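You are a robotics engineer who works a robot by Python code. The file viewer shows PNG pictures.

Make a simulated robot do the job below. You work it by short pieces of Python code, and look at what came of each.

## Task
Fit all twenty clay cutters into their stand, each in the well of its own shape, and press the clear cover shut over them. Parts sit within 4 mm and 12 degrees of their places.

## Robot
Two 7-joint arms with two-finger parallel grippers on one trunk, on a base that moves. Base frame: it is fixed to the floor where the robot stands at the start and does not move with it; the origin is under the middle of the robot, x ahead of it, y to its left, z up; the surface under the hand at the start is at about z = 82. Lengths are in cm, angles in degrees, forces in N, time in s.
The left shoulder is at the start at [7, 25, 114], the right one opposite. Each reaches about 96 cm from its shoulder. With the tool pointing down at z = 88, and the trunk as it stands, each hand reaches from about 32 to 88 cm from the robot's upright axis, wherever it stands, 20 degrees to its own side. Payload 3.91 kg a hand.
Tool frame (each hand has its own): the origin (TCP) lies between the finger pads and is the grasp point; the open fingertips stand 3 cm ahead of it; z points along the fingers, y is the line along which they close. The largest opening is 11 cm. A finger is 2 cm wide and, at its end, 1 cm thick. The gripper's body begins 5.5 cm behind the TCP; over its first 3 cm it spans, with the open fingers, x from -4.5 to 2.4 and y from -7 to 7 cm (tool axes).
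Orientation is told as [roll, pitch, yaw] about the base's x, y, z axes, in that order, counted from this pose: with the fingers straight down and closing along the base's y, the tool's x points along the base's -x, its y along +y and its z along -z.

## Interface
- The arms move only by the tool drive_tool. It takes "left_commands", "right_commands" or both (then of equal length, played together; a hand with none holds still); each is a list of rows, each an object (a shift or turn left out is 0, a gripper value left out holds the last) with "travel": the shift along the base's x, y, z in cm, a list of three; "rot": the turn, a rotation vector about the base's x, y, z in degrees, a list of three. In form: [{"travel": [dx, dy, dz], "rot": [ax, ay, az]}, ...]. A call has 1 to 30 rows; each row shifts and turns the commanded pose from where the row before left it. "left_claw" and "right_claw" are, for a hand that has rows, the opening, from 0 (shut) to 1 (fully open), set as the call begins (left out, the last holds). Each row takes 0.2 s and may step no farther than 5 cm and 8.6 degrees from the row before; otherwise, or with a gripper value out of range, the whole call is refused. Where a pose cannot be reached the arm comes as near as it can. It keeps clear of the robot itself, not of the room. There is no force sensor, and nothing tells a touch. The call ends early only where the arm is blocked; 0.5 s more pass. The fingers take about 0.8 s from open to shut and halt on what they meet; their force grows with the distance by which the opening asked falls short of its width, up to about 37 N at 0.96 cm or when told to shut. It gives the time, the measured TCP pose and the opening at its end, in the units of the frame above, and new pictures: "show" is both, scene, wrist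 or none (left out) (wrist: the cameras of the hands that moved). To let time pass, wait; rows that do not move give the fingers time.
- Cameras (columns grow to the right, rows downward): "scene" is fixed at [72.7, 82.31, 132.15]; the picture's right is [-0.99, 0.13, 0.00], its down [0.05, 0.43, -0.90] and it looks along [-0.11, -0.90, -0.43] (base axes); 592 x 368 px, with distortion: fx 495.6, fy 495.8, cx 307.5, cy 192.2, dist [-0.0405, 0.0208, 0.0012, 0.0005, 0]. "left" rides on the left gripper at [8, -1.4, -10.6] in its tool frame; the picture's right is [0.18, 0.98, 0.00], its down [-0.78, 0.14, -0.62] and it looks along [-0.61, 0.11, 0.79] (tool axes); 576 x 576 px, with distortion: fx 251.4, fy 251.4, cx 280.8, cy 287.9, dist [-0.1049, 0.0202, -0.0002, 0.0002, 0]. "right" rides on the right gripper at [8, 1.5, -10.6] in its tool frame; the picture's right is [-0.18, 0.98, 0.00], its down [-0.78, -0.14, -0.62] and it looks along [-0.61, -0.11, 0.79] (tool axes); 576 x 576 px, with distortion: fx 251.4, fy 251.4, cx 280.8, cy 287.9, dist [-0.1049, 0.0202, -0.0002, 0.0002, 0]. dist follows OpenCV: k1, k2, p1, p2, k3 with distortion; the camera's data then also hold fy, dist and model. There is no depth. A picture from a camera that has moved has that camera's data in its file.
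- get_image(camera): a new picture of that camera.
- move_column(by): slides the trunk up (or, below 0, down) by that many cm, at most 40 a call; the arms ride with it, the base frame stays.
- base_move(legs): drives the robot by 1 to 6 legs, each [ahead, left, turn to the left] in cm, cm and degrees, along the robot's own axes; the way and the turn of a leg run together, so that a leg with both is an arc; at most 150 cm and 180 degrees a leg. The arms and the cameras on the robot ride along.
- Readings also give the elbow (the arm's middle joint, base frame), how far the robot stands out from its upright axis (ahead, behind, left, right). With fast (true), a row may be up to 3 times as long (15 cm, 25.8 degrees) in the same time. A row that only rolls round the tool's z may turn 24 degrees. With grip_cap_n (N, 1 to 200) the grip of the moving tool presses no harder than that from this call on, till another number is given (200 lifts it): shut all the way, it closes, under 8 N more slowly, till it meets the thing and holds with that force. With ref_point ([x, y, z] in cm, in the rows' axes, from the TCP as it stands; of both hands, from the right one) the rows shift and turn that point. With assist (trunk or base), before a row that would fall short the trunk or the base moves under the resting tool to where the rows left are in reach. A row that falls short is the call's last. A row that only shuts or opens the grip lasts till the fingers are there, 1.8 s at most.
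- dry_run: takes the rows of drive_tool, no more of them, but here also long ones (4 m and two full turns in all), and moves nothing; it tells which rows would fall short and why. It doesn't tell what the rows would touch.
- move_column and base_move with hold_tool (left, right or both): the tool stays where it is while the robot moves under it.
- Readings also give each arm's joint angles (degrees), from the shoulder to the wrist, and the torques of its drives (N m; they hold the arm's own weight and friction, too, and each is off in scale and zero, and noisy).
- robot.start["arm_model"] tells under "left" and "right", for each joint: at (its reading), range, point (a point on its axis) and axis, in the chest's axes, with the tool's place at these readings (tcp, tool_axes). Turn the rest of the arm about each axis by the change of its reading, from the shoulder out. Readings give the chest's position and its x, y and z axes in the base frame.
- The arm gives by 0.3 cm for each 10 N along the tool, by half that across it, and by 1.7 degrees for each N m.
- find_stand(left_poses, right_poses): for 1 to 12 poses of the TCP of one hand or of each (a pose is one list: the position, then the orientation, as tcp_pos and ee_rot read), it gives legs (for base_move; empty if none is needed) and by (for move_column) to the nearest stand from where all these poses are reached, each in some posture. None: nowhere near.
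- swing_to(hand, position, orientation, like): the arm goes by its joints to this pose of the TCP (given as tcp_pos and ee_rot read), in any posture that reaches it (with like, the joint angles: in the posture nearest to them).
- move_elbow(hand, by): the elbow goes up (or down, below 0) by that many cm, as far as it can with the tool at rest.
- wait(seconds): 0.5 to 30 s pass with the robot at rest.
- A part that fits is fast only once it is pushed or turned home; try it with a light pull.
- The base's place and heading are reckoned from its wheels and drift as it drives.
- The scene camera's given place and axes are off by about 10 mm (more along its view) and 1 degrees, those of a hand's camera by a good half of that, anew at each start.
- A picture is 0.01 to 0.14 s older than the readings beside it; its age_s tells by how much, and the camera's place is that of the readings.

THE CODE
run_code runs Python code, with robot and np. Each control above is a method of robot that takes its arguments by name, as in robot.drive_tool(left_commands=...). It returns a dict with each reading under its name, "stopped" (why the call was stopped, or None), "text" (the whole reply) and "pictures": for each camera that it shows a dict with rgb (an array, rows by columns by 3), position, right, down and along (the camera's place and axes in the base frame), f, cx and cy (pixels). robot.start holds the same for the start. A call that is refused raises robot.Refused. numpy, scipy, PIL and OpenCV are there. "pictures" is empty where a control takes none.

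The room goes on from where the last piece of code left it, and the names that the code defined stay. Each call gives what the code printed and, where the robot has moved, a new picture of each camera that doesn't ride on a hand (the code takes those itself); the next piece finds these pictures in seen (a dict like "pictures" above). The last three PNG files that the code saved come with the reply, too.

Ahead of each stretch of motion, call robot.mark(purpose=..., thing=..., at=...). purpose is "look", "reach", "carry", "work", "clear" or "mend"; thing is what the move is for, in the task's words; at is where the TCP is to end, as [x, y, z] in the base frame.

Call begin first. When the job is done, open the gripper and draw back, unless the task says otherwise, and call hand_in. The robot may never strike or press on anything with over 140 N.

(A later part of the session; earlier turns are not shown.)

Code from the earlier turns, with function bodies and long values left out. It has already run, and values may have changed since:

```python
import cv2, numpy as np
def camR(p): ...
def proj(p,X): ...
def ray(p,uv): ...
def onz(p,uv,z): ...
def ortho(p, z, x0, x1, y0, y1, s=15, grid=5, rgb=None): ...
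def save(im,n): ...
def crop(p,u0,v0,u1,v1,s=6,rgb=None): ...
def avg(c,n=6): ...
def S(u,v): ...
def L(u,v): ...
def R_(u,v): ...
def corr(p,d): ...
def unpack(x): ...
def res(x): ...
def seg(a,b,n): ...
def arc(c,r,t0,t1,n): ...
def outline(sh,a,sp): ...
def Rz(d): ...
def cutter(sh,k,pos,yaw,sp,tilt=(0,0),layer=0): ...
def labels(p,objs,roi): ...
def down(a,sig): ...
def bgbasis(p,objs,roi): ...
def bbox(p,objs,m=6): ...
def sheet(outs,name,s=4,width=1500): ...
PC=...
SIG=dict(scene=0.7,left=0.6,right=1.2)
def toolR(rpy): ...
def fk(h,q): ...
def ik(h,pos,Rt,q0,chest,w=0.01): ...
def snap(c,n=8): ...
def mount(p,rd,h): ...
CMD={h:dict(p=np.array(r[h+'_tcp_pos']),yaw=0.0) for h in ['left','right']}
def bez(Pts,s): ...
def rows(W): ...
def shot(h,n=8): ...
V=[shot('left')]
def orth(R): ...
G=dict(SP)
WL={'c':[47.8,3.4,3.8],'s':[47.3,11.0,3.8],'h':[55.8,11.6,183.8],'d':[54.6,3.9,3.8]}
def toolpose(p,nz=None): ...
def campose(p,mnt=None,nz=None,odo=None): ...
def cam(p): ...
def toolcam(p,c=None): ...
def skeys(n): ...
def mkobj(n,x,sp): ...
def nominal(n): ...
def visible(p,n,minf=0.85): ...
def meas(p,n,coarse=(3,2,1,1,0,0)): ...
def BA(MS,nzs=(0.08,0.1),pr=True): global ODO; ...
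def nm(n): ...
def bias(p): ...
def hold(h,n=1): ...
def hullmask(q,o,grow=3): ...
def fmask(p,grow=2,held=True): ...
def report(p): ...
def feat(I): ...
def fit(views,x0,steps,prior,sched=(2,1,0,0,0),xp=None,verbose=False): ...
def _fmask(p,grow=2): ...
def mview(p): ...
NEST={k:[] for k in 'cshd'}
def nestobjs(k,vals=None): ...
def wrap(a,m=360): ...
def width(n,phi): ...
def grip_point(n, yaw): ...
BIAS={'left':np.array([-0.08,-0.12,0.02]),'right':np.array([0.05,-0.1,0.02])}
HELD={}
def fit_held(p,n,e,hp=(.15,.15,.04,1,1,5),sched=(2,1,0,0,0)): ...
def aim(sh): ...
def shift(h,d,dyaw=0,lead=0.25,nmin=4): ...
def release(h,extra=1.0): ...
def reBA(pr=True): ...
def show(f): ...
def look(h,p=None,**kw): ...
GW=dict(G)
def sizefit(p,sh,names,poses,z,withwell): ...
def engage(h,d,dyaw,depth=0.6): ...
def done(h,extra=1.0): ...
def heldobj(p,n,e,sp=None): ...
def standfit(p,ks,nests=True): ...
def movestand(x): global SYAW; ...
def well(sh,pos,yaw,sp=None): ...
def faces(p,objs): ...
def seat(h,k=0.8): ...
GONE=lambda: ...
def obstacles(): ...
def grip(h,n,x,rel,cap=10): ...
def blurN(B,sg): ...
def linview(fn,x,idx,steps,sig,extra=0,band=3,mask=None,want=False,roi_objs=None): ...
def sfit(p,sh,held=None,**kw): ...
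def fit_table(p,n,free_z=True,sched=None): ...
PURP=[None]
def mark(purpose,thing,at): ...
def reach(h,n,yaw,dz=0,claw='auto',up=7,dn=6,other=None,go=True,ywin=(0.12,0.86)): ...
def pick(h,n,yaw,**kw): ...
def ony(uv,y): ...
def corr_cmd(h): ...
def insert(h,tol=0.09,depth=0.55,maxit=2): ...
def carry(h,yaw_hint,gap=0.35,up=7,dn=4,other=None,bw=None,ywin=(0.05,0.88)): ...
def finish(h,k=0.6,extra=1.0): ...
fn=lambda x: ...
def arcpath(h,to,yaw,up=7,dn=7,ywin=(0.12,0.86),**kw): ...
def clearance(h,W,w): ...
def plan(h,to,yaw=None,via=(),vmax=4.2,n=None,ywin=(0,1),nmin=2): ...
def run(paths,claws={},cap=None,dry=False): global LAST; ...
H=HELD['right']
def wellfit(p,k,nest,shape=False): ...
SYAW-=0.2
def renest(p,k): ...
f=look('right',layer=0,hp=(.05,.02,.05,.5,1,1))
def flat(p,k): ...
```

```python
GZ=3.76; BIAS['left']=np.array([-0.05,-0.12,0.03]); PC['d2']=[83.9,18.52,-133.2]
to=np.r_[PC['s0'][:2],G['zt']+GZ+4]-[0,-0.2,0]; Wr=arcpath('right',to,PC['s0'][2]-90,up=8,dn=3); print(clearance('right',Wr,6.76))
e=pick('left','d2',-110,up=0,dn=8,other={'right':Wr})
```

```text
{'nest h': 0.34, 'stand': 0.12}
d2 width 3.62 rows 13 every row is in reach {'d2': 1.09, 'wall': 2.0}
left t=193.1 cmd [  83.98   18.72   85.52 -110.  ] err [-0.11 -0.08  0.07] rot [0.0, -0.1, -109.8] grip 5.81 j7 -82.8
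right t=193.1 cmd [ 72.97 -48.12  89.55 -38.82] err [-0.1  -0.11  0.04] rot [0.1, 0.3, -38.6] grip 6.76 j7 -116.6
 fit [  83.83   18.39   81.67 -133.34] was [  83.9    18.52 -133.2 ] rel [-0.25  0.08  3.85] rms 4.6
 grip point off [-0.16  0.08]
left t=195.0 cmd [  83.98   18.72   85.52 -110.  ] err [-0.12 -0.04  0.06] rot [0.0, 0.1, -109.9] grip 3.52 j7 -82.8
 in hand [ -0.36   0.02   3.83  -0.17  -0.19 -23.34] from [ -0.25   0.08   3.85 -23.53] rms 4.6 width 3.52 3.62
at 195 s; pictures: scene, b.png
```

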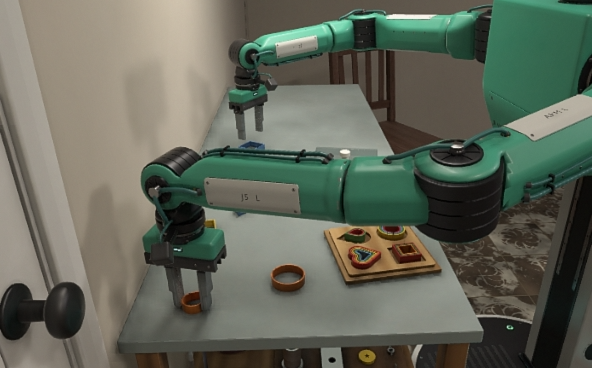

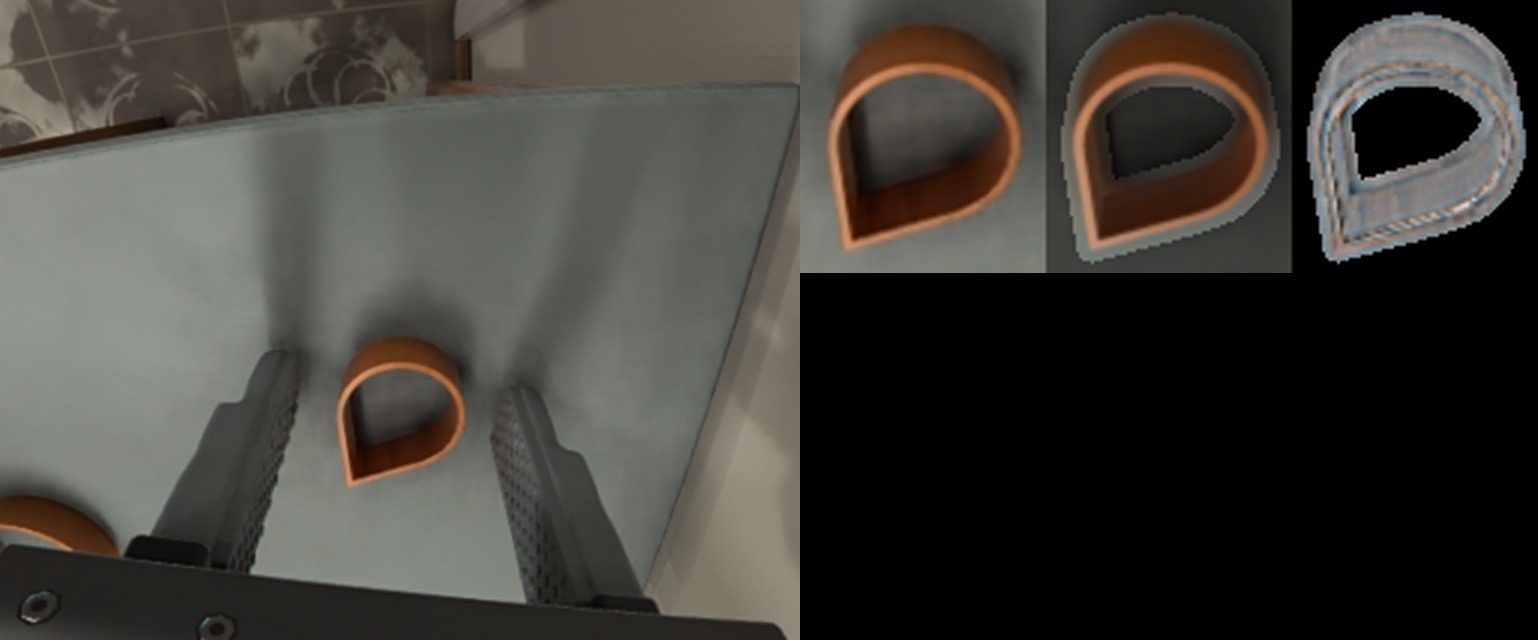

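```python
import inspect
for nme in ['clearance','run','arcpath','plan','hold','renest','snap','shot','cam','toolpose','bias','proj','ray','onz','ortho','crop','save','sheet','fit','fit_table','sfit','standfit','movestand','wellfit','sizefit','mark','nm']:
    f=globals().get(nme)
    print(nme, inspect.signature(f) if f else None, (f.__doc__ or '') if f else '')
print(CMD)
print({k:(v if np.isscalar(v) else type(v)) for k,v in G.items()})
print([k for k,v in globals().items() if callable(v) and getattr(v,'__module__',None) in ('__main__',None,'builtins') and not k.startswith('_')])
```

```text
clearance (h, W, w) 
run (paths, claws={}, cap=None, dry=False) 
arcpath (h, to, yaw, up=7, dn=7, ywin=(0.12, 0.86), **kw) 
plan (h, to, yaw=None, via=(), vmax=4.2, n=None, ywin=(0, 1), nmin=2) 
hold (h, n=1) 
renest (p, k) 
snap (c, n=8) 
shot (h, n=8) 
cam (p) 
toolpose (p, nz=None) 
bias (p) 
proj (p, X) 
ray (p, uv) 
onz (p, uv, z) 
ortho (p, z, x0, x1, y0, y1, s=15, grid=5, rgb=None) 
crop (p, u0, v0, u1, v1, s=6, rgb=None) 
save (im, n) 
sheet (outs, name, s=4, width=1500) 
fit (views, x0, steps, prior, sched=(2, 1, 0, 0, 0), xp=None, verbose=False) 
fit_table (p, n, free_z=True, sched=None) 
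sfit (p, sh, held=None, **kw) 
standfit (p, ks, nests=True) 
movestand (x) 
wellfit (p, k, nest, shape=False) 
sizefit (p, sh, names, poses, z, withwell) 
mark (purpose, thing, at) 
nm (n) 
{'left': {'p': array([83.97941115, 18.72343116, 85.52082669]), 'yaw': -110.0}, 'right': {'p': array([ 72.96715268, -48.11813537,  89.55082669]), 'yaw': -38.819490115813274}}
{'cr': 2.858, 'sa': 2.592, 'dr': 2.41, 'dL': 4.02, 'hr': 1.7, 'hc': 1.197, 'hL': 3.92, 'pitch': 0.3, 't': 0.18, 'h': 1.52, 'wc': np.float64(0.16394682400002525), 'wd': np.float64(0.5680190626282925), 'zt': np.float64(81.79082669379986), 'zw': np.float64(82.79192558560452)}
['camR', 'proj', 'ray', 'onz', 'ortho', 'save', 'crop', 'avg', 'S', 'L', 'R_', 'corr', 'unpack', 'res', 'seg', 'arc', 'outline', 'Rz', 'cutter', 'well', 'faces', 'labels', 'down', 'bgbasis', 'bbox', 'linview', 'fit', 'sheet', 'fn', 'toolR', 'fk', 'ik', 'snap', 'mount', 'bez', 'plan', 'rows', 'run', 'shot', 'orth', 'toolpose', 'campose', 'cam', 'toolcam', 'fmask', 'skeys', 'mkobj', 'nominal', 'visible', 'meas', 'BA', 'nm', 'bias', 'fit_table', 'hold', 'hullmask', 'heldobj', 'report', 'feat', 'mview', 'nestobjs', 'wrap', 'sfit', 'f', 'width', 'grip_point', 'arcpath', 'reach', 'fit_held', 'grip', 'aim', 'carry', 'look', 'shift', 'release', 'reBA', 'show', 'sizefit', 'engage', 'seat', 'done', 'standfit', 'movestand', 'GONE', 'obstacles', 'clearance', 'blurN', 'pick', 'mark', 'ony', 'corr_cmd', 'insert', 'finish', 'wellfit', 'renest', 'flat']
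at 195 s; pictures: none, as the robot has not moved
```

```python
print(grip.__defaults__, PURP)
f=carry('left',27,bw=[0,-0.14,0.05],ywin=(0.08,0.9))
```

```text
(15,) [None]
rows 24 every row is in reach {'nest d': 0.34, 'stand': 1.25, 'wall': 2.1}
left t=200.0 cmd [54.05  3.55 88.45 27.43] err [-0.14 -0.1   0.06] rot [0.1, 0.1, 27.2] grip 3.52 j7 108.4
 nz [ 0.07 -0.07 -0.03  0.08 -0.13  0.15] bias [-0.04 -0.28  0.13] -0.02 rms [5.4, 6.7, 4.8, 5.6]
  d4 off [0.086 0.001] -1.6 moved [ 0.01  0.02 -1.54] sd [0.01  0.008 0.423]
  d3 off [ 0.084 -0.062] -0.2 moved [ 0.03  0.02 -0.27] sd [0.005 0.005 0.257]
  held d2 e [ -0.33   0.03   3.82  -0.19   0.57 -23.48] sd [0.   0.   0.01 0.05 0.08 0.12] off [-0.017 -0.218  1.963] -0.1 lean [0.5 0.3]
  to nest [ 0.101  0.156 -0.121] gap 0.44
at 200 s; pictures: scene, a.png
```

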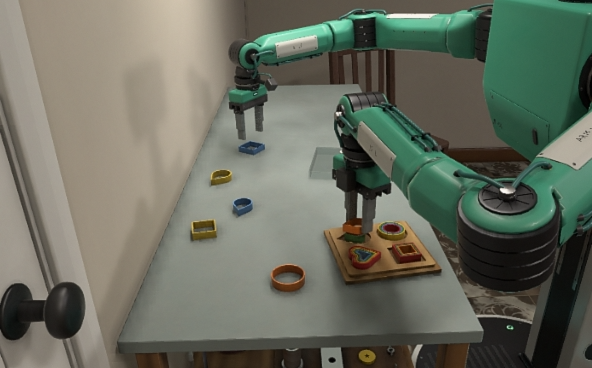

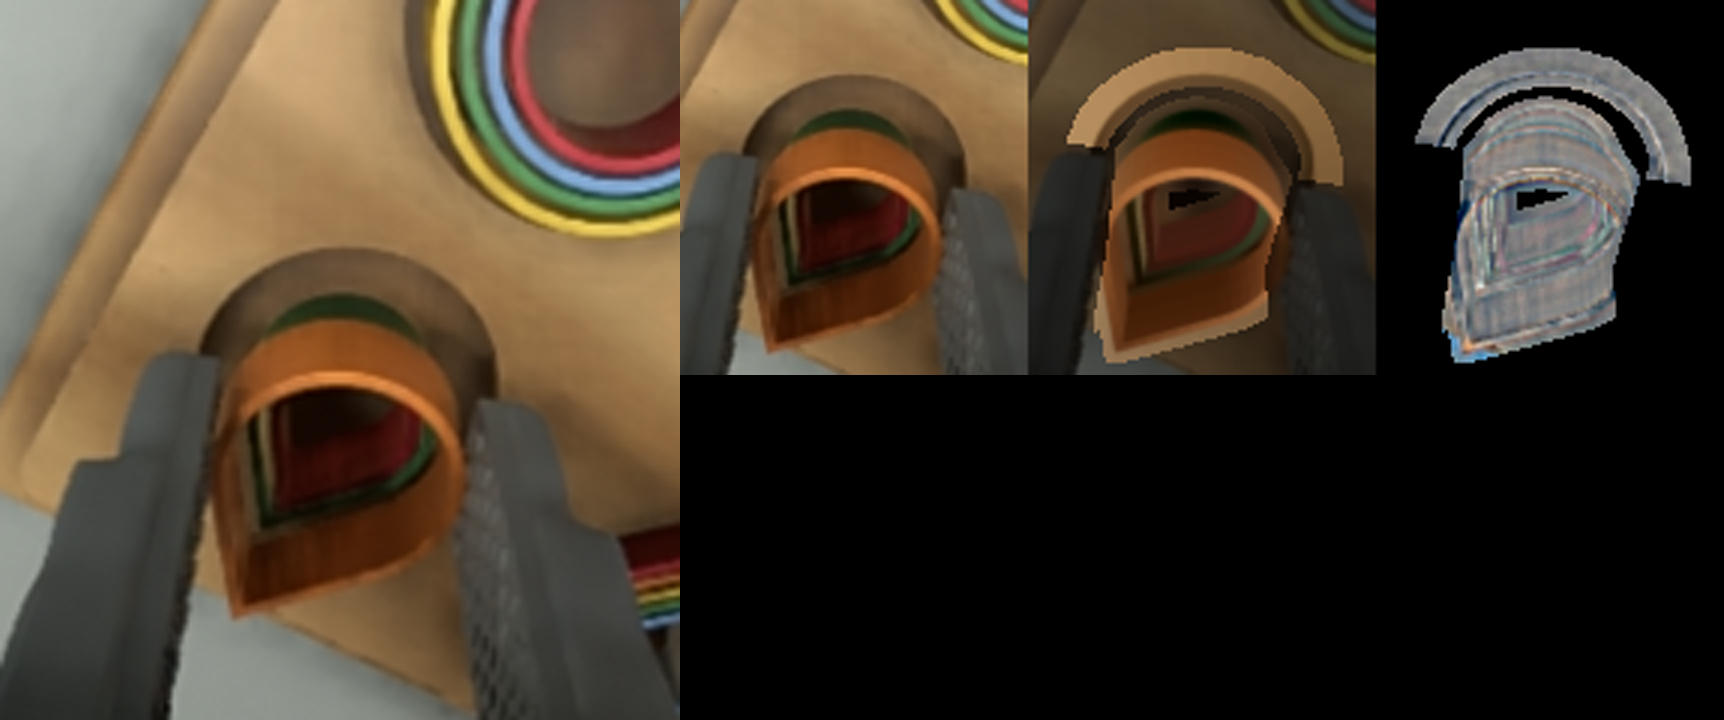

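```python
f=insert('left')
```

```text
left t=200.7 cmd [54.14  3.66 88.22 27.44] err [-0.02 -0.09  0.08] rot [0.1, 0.1, 27.2] grip 3.52 j7 108.0
  torq [22.29, 2.28, 8.18, -0.52, -0.02, 0.04, 0.24]
 nz [ 0.03 -0.1   0.07 -0.06 -0.06  0.1 ] bias [ 0.03 -0.28  0.18] -0.06 rms [5.2, 6.6, 4.6, 5.5]
  d4 off [ 0.069 -0.009] -1.0 moved [-0.01  0.01 -0.93] sd [0.011 0.01  0.486]
  d3 off [ 0.08  -0.061] -0.4 moved [ 0.02  0.02 -0.54] sd [0.005 0.005 0.24 ]
  held d2 e [ -0.32   0.03   3.81  -0.21   0.59 -23.52] sd [0.   0.   0.01 0.05 0.08 0.12] off [ 0.13  -0.114  1.805] -0.1 lean [0.6 0.3]
  to nest [-0.05   0.053 -0.322] gap 0.28
left t=201.8 cmd [54.11  3.67 87.39 27.4 ] err [-0.19 -0.09 -0.01] rot [0.1, 0.1, 27.2] grip 3.52 j7 107.9
  torq [21.65, 2.15, 7.71, 0.02, -0.06, 0.03, 0.18]
 nz [ 0.06 -0.19  0.14  0.03 -0.08  0.23] bias [-0.04 -0.24  0.08] -0.01 rms [5.6, 6.8, 4.8, 5.5]
  d4 off [0.121 0.01 ] -0.7 moved [ 0.04  0.03 -0.63] sd [0.004 0.003 0.329]
  d3 off [ 0.152 -0.013] -0.8 moved [ 0.1   0.07 -0.88] sd [0.004 0.004 0.174]
  held d2 e [ -0.5    0.03   3.69  -0.05 -10.78 -22.17] sd [0.01 0.   0.01 0.11 0.15 0.15] off [0.185 0.012 0.983] 0.9 lean [-9.4 -5. ]
  to nest [-0.033 -0.025 -1.641] gap -0.54
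  slip [ -0.18  -0.    -0.12   0.16 -11.37   1.35]
at 202 s; pictures: scene, a.png
```

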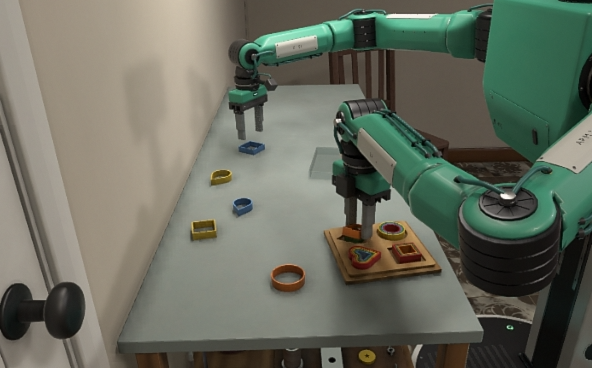

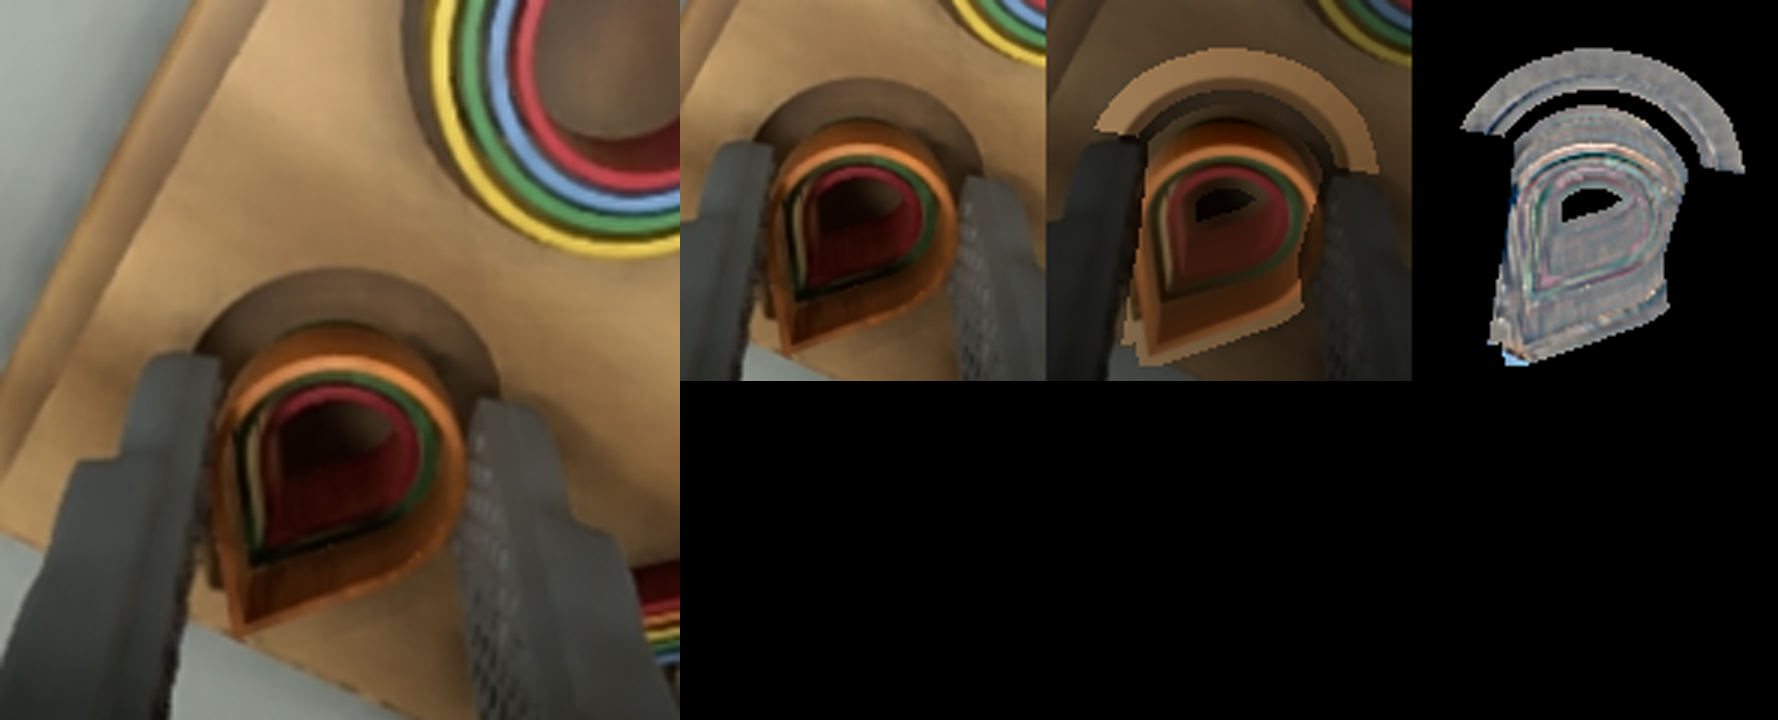

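```python
p=V[-1]; q=cam(p)
big=crop(p,240,215,310,320,12)
def draw(big,X,col,u0=240,v0=215,s=12):
    uv=(proj(q,X)-[u0,v0]+0.5)*s
    cv2.polylines(big,[uv.round().astype(np.int32)],True,col,1,cv2.LINE_AA)
b2=big.copy()
nv=f['nest'][-1]; print(nv, f['pos'], f['yaw'], f.keys())
for off in (0.9,0.9+0.18):
    o=outline('d',off,G)@Rz(nv[2])[:2,:2].T+nv[:2]; draw(b2,np.c_[o,np.full(len(o),G['zw']+G['h'])],(0,255,255))
save(np.hstack([big,b2]),'a.png')
p0=V[-2]; save(np.hstack([crop(p0,240,215,310,320,12),crop(V[-3],240,215,310,320,12)]),'b.png')
```

```text
[54.45628739  3.66808154  3.20257527] [54.48951172  3.69295835 83.7752338 ] 4.843660562241702 dict_keys(['x', 'sd', 'o', 'nest', 'e', 'pos', 'yaw', 'up', 'p', 'd'])
at 202 s; pictures: a.png, b.png
```

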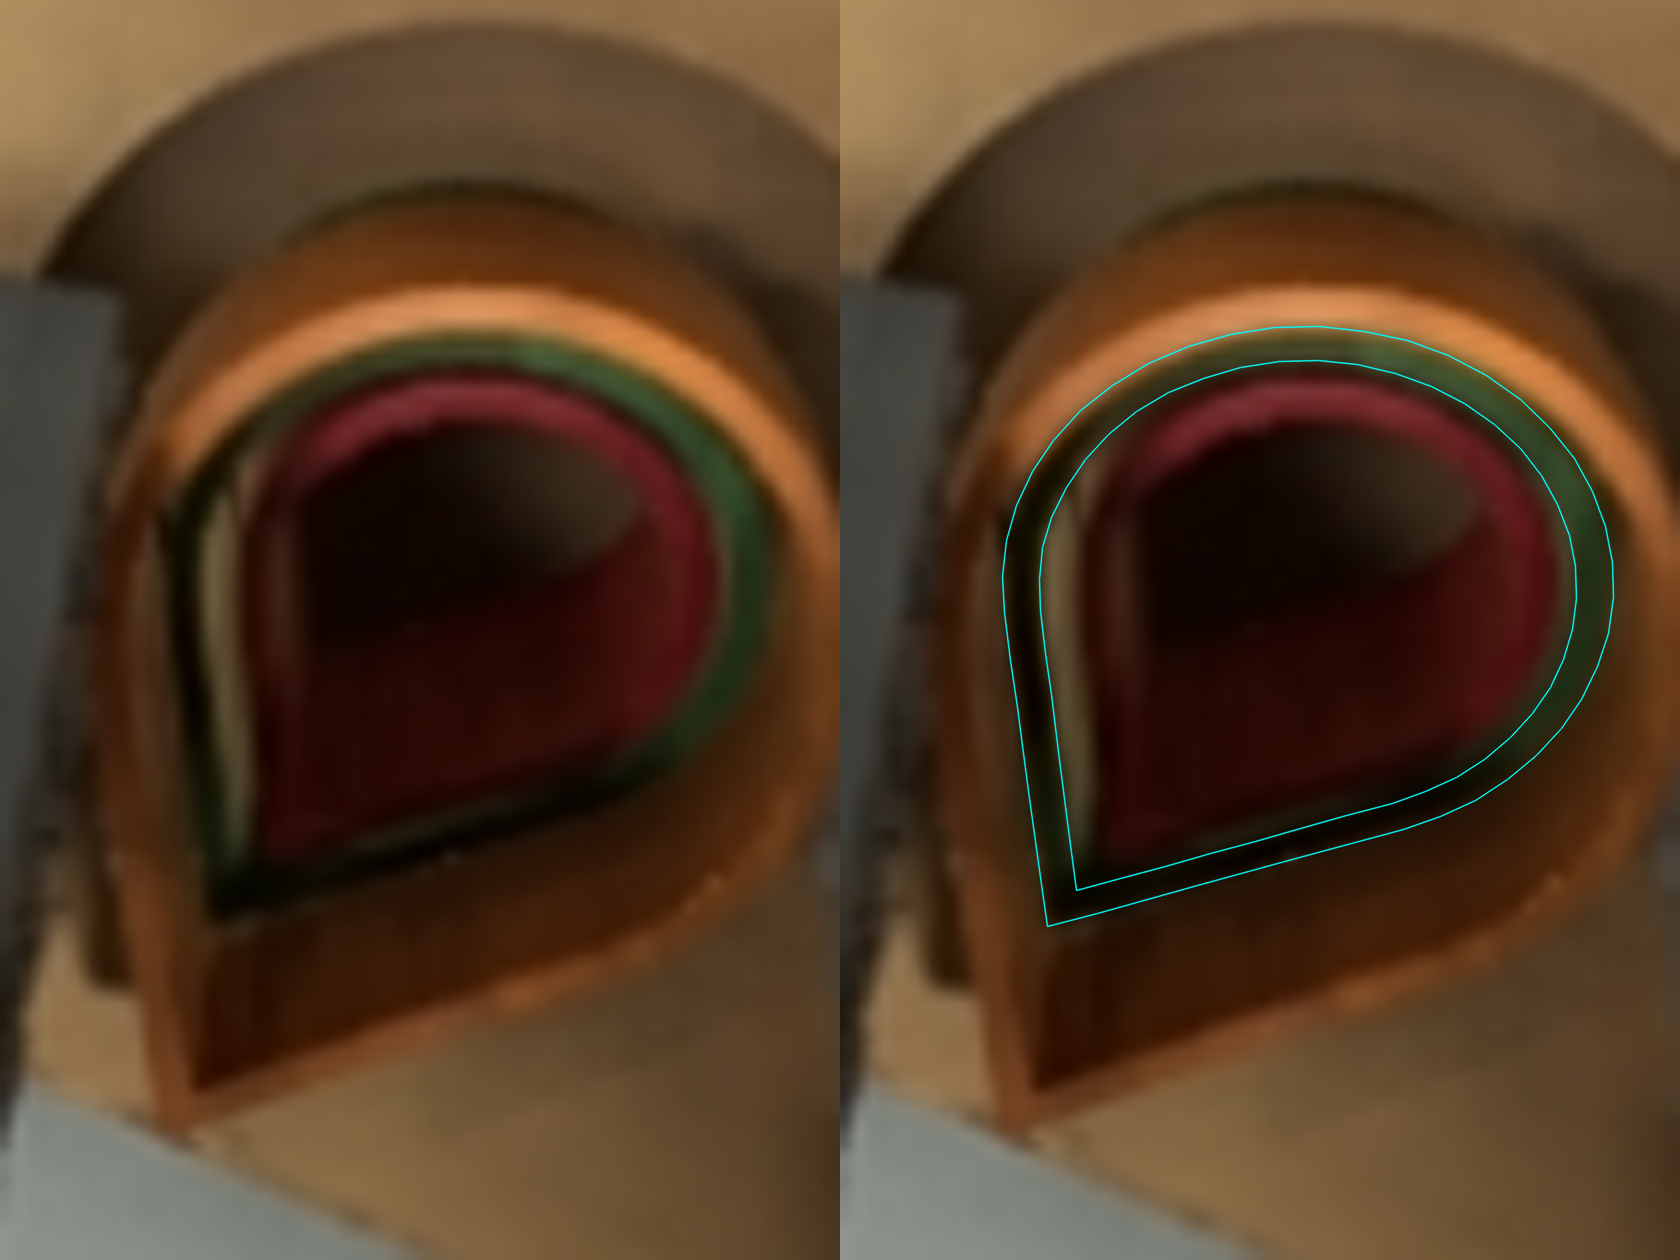

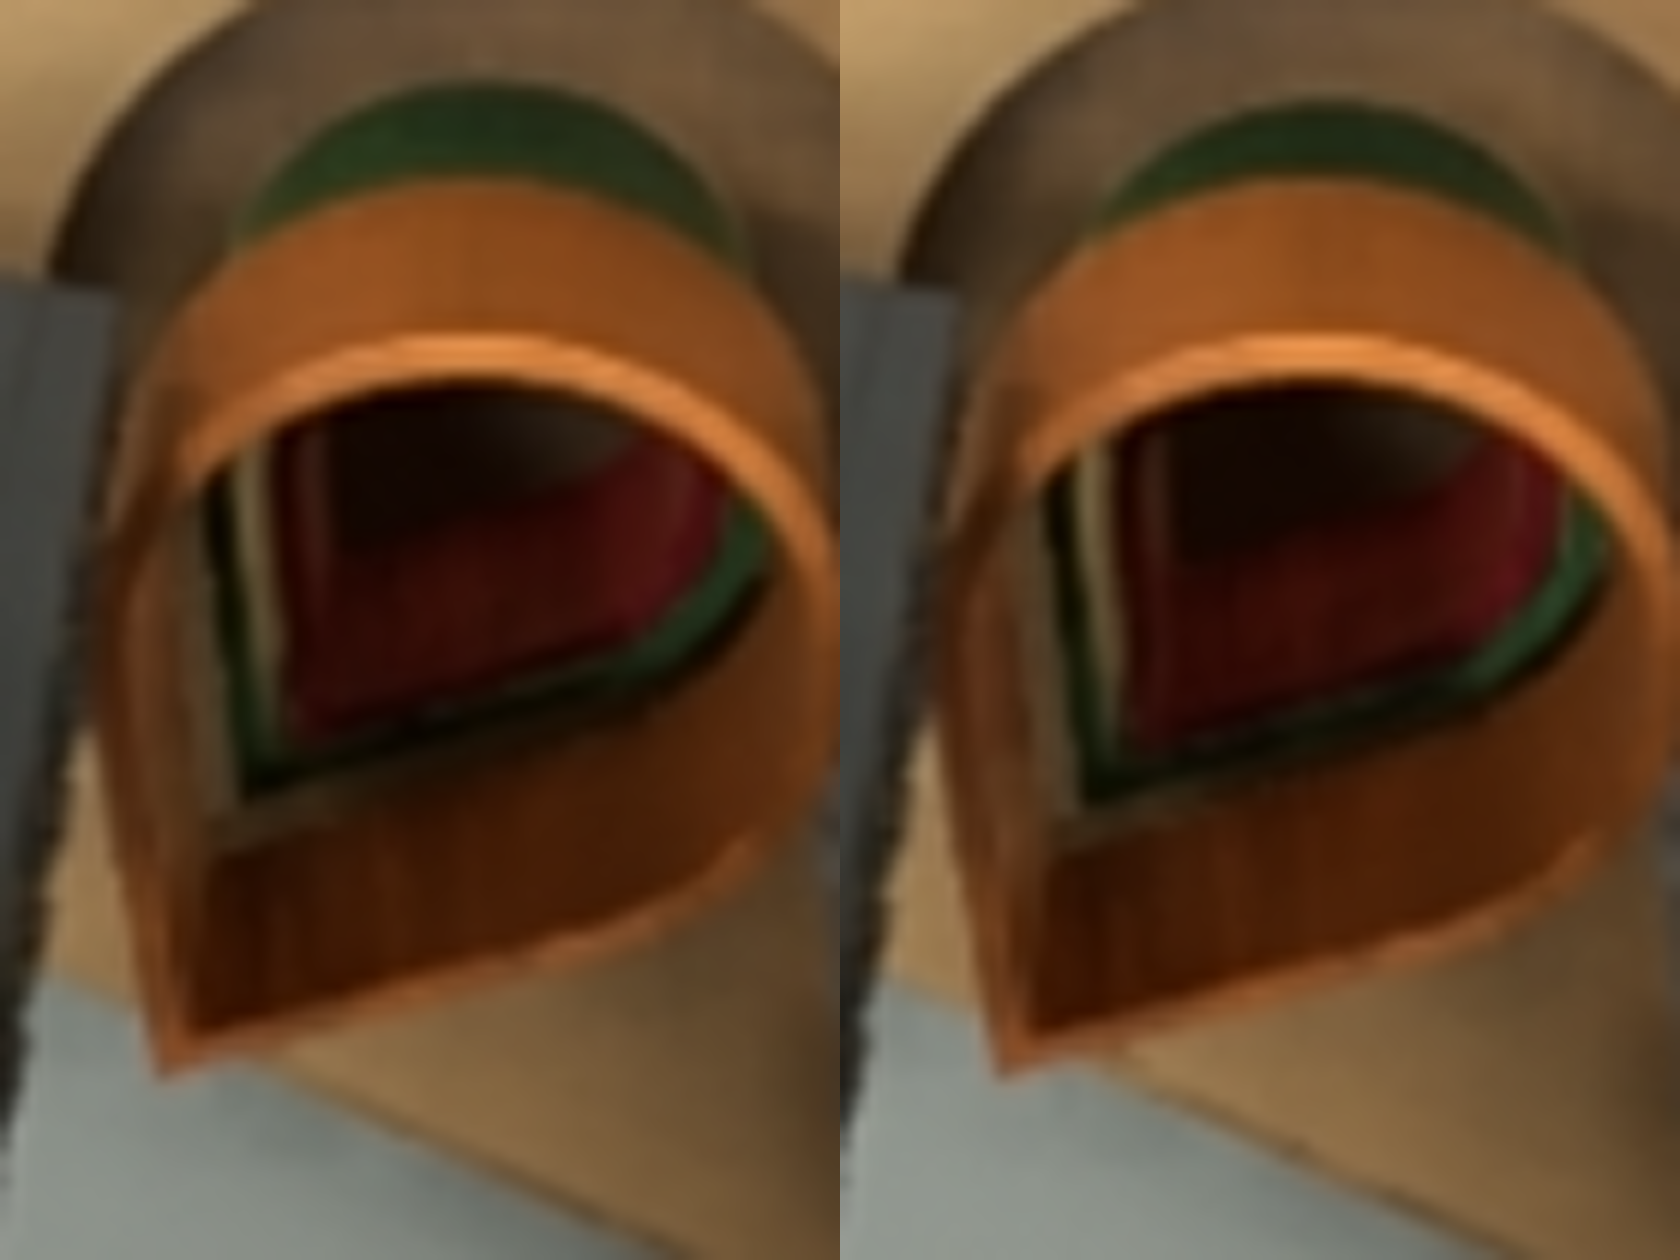

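```python
from matplotlib.path import Path as MPath
```

```text
Traceback (most recent call last):
  File "code93", line 1, in <module>
    from matplotlib.path import Path as MPath
ModuleNotFoundError: No module named 'matplotlib'
at 202 s; pictures: none, as the robot has not moved
```

```python
def rimgap(f,n,step=3):
    ob=heldobj(f['p'],n,f['e']); P=np.c_[ob['i'],np.zeros(len(ob['i']))]@ob['R'].T+ob['pos']
    nv=f['nest'][-1]; o=(outline(n[0],(int(n[1])+1)*G['pitch'],G)@Rz(nv[2])[:2,:2].T+nv[:2])
    d=np.array([-cv2.pointPolygonTest((o*100).astype(np.float32),(float(a*100),float(b*100)),True)/100 for a,b in P[:,:2]])
    for i in range(0,len(P),step): print((P[i,:2]-nv[:2]).round(2),'gap',round(d[i],3),'z over top',round(P[i,2]-G['zw']-G['h'],2))
rimgap(f,'d2')
p2=shot('left',16); f2=look('left',p=p2,layer=0,hp=(.2,.04,.3,.3,12,3)); rimgap(f2,'d2')
```

```text
[2.7  0.25] gap 0.218 z over top -0.07
[1.92 0.74] gap 0.171 z over top -0.16
[1.13 1.24] gap 0.145 z over top -0.25
[0.46 1.58] gap 0.142 z over top -0.33
[-0.2   1.63] gap 0.138 z over top -0.43
[-0.82  1.41] gap 0.125 z over top -0.56
[-1.3   0.95] gap 0.102 z over top -0.68
[-1.55  0.34] gap 0.076 z over top -0.77
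[-1.53 -0.33] gap 0.058 z over top -0.83
[-1.25 -0.94] gap 0.054 z over top -0.84
[-0.74 -1.39] gap 0.066 z over top -0.79
[-0.11 -1.59] gap 0.088 z over top -0.7
[ 0.55 -1.52] gap 0.11 z over top -0.59
[ 1.12 -1.19] gap 0.12 z over top -0.46
[ 1.8  -0.57] gap 0.084 z over top -0.3
[2.48 0.05] gap 0.048 z over top -0.13
 nz [ 0.06 -0.19  0.14  0.03 -0.09  0.23] bias [-0.04 -0.24  0.08] -0.01 rms [5.1, 6.9, 4.9, 5.6]
  d4 off [0.12  0.009] -0.7 moved [ 0.04  0.03 -0.56] sd [0.004 0.003 0.343]
  d3 off [ 0.154 -0.01 ] -0.9 moved [ 0.1   0.07 -1.01] sd [0.004 0.003 0.175]
  held d2 e [ -0.48   0.02   3.67   0.18 -10.7  -21.89] sd [0.01 0.   0.01 0.14 0.13 0.14] off [0.173 0.001 1.001] 1.1 lean [-9.2 -5.2]
  to nest [-0.019 -0.011 -2.042] gap -0.52
[2.69 0.25] gap 0.208 z over top -0.06
[1.9  0.74] gap 0.16 z over top -0.14
[1.11 1.23] gap 0.128 z over top -0.23
[0.44 1.57] gap 0.125 z over top -0.31
[-0.22  1.62] gap 0.127 z over top -0.41
[-0.84  1.39] gap 0.122 z over top -0.53
[-1.32  0.93] gap 0.107 z over top -0.65
[-1.57  0.32] gap 0.089 z over top -0.75
[-1.54 -0.35] gap 0.076 z over top -0.81
[-1.26 -0.96] gap 0.074 z over top -0.82
[-0.75 -1.4 ] gap 0.084 z over top -0.77
[-0.12 -1.6 ] gap 0.102 z over top -0.69
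[ 0.54 -1.53] gap 0.118 z over top -0.58
[ 1.11 -1.2 ] gap 0.121 z over top -0.45
[ 1.79 -0.58] gap 0.079 z over top -0.28
[2.46 0.04] gap 0.037 z over top -0.12
at 202 s; pictures: a.png
```

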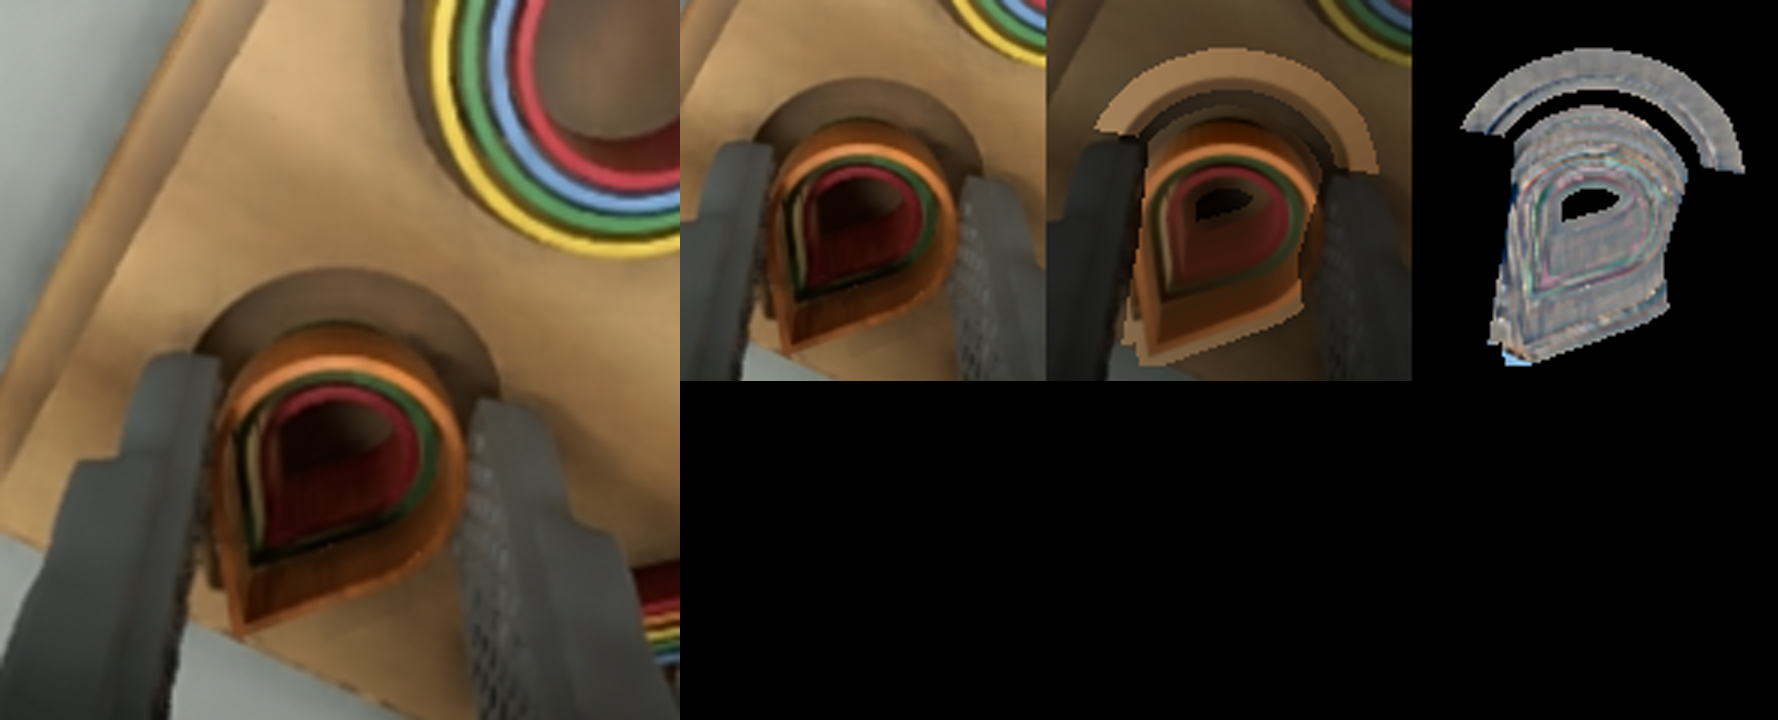

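```python
HELD['left']['e']=f2['e']
mark('mend',nm('d2'),CMD['left']['p']+[0,0,-0.3])
shift('left',[0.0,-0.03,-0.28],-2.3,lead=0.1,nmin=4)
f=look('left',layer=0,hp=(.2,.04,.3,.3,6,2)); rimgap(f,'d2',5)
```

```text
left t=203.0 cmd [54.1   3.66 87.11 25.1 ] err [-0.08 -0.15  0.04] rot [0.3, 0.1, 25.4] grip 3.52 j7 105.9
  torq [21.5, 2.56, 8.19, -0.78, -0.01, 0.01, 0.13]
 nz [ 0.   -0.02  0.01 -0.03 -0.1   0.16] bias [-0.02 -0.22  0.12] 0.45 rms [6.1, 6.8, 4.9, 5.9]
  d4 off [0.131 0.021] -0.8 moved [ 0.05  0.04 -0.7 ] sd [0.003 0.003 0.315]
  d3 off [ 0.035 -0.08 ] -2.6 moved [-0.02  0.   -2.64] sd [0.003 0.003 0.225]
  held d2 e [ -0.47   0.04   3.66   0.62 -10.42 -22.15] sd [0.01 0.   0.01 0.13 0.14 0.12] off [ 0.175 -0.002  0.773] -1.0 lean [-8.9 -5.2]
  to nest [-0.14  -0.078 -1.556] gap -0.75
[2.82 0.22] gap 0.339 z over top -0.31
[1.53 1.08] gap 0.259 z over top -0.43
[0.4  1.68] gap 0.215 z over top -0.56
[-0.67  1.49] gap 0.129 z over top -0.75
[-1.37  0.65] gap 0.015 z over top -0.93
[-1.38 -0.45] gap -0.062 z over top -1.04
[-0.68 -1.31] gap -0.034 z over top -1.01
[ 0.39 -1.53] gap 0.068 z over top -0.86
[ 1.42 -0.97] gap 0.132 z over top -0.64
[2.59 0.02] gap 0.081 z over top -0.37
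at 203 s; pictures: scene, a.png
```

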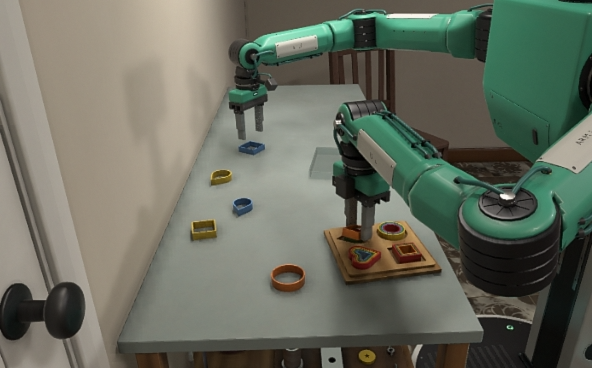

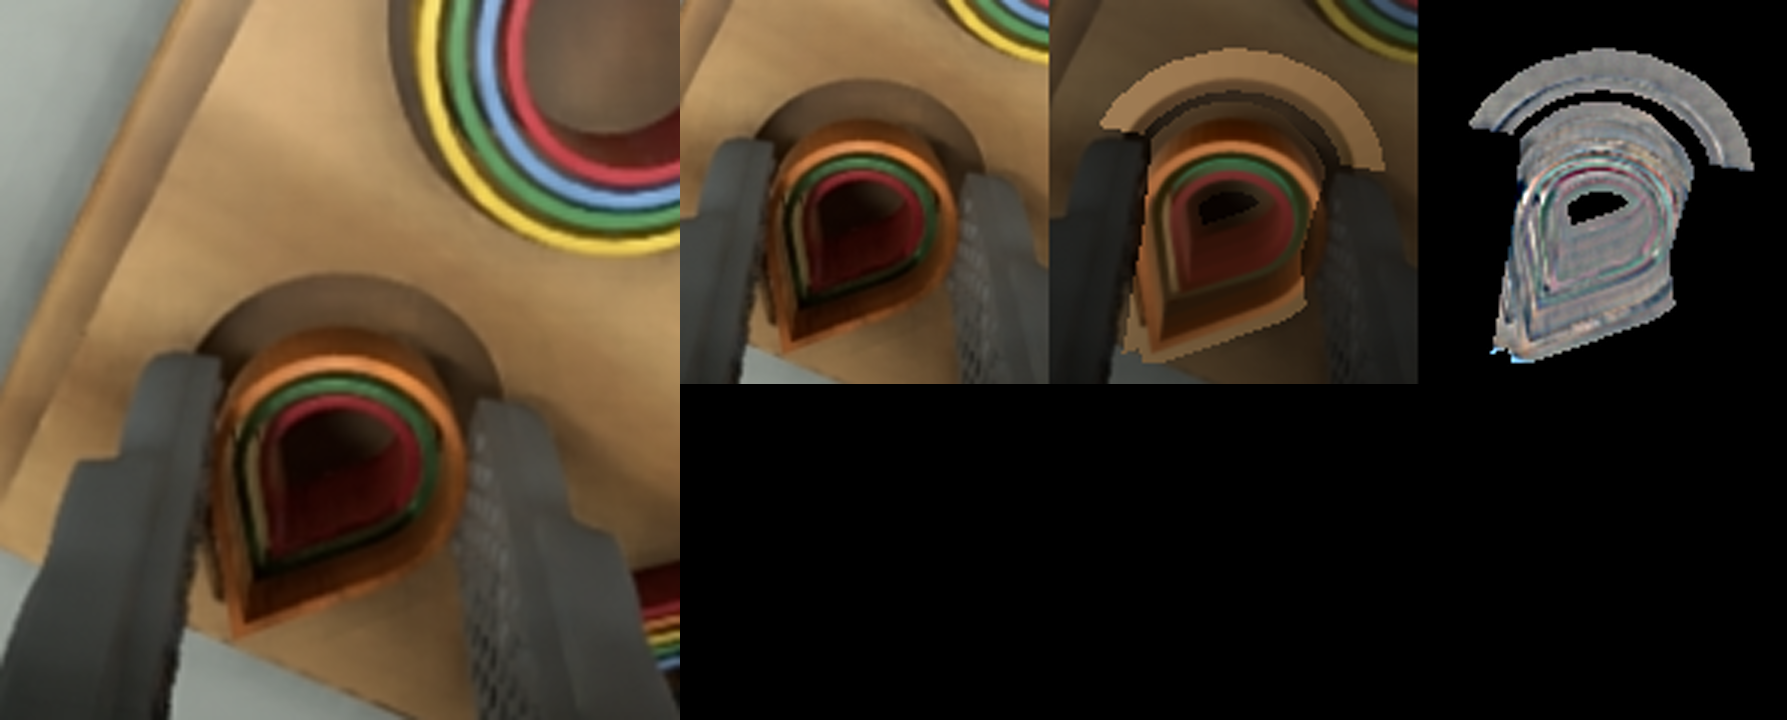

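```python
HELD['left']['e']=f['e']
mark('carry',nm('d2'),CMD['left']['p']+[0,0,-0.4])
t,R=toolpose(f['p'])
shift('left',[-0.12,0.0,G['zw']+4.0-t[2]],0.6,lead=0.3)
g=done('left',1.0); x=flat(V[-1],'d')
save(crop(V[-1],195,150,365,330,5),'b.png')
```

```text
left t=204.1 cmd [53.98  3.65 86.68 25.7 ] err [-0.05 -0.05  0.12] rot [-0.2, 0.1, 25.8] grip 3.52 j7 106.3
  torq [21.82, 2.05, 7.07, -0.94, -0.04, -0.36, 0.19]
left t=205.3 cmd [53.98  3.65 86.68 25.7 ] err [ 0.04 -0.07 -0.02] rot [0.2, 0.2, 25.9] grip 4.54 j7 106.2
 nz [ 0.11  0.01 -0.    0.01 -0.13  0.15] bias [ 0.04 -0.2   0.09] 0.19 rms [5.1, 6.7, 5.0, 5.3]
  d4 off [0.121 0.008] -0.0 moved [0.04 0.03 0.08] sd [0.003 0.003 0.213]
  d3 off [0.149 0.012] -0.1 moved [ 0.09  0.1  -0.17] sd [0.003 0.003 0.143]
  d2 off [0.168 0.054] -0.5 moved [ 0.11  0.06 -0.14] sd [0.002 0.002 0.116]
  flat? d2 off [0.17 0.03 0.02] tilt [-0.5 -0.3] rms 5.0
at 205 s; pictures: scene, a.png, c.png, b.png
```

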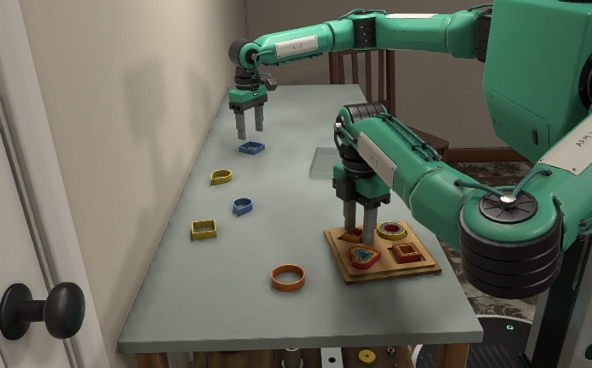

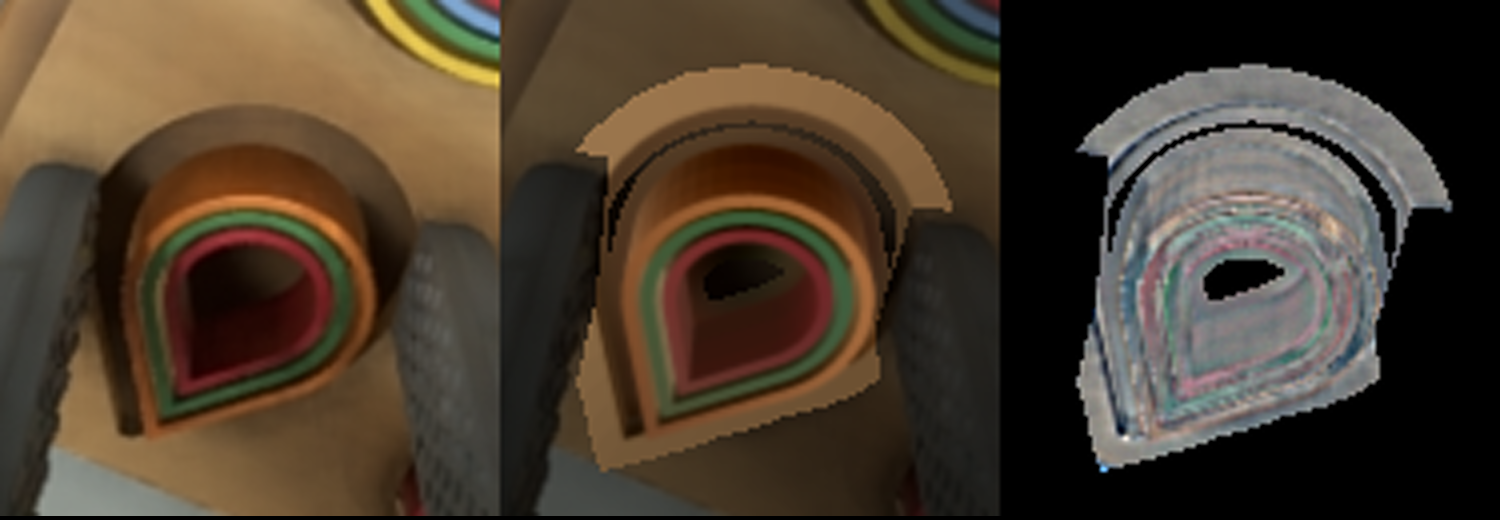

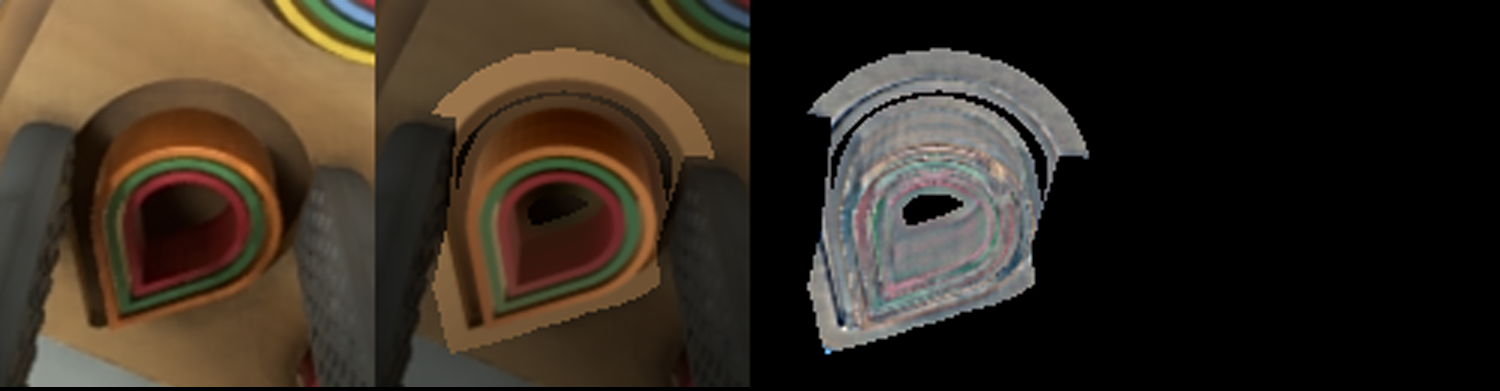

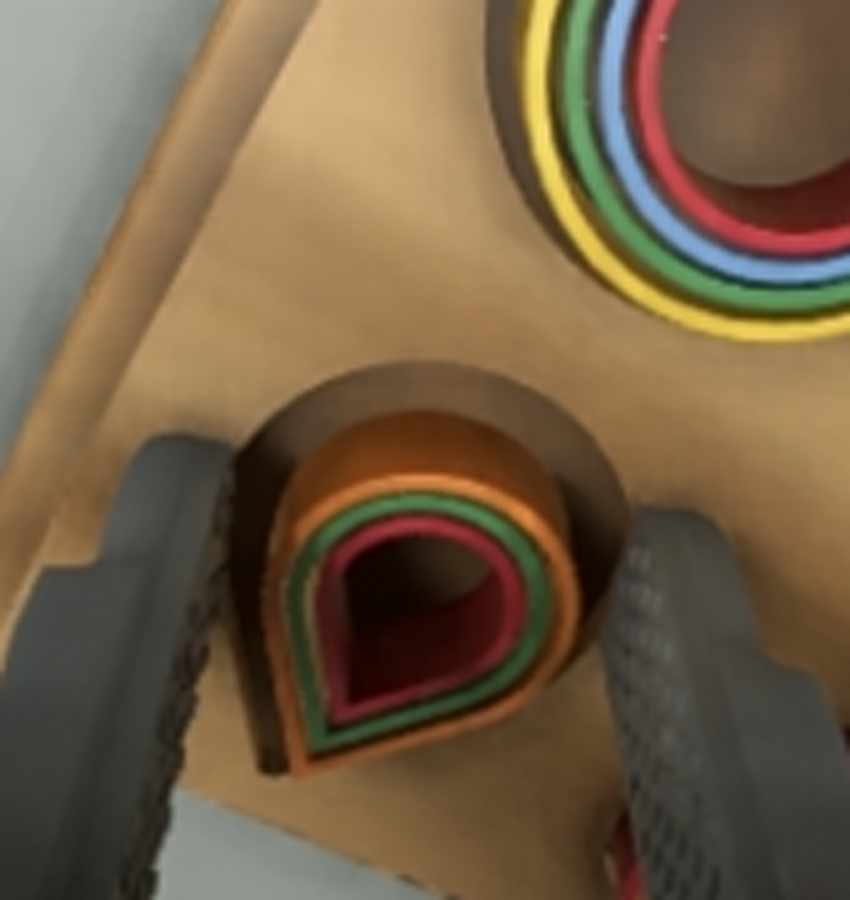

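```python
e=pick('left','d1',72)
```

```text
d1 width 4.22 rows 12 every row is in reach {'d1': 1.05, 'nest d': 1.38, 'stand': 0.06}
left t=208.2 cmd [ 75.97 -13.53  85.52  72.  ] err [-0.25 -0.07 -0.14] rot [-0.1, -0.2, 71.8] grip 6.42 j7 125.7
 fit [ 75.76 -13.56  81.74  75.02] was [ 75.9  -13.69  75.82] rel [0.   0.1  3.73] rms 3.5
 grip point off [-0.05  0.09]
left t=210.0 cmd [ 75.97 -13.53  85.52  72.  ] err [-0.14 -0.04 -0.11] rot [0.2, 0.1, 71.8] grip 4.16 j7 125.4
 in hand [-0.08  0.04  3.67 -0.23 -0.23  3.28] from [0.   0.1  3.73 3.22] rms 3.8 width 4.16 4.22
at 210 s; pictures: scene, b.png
```

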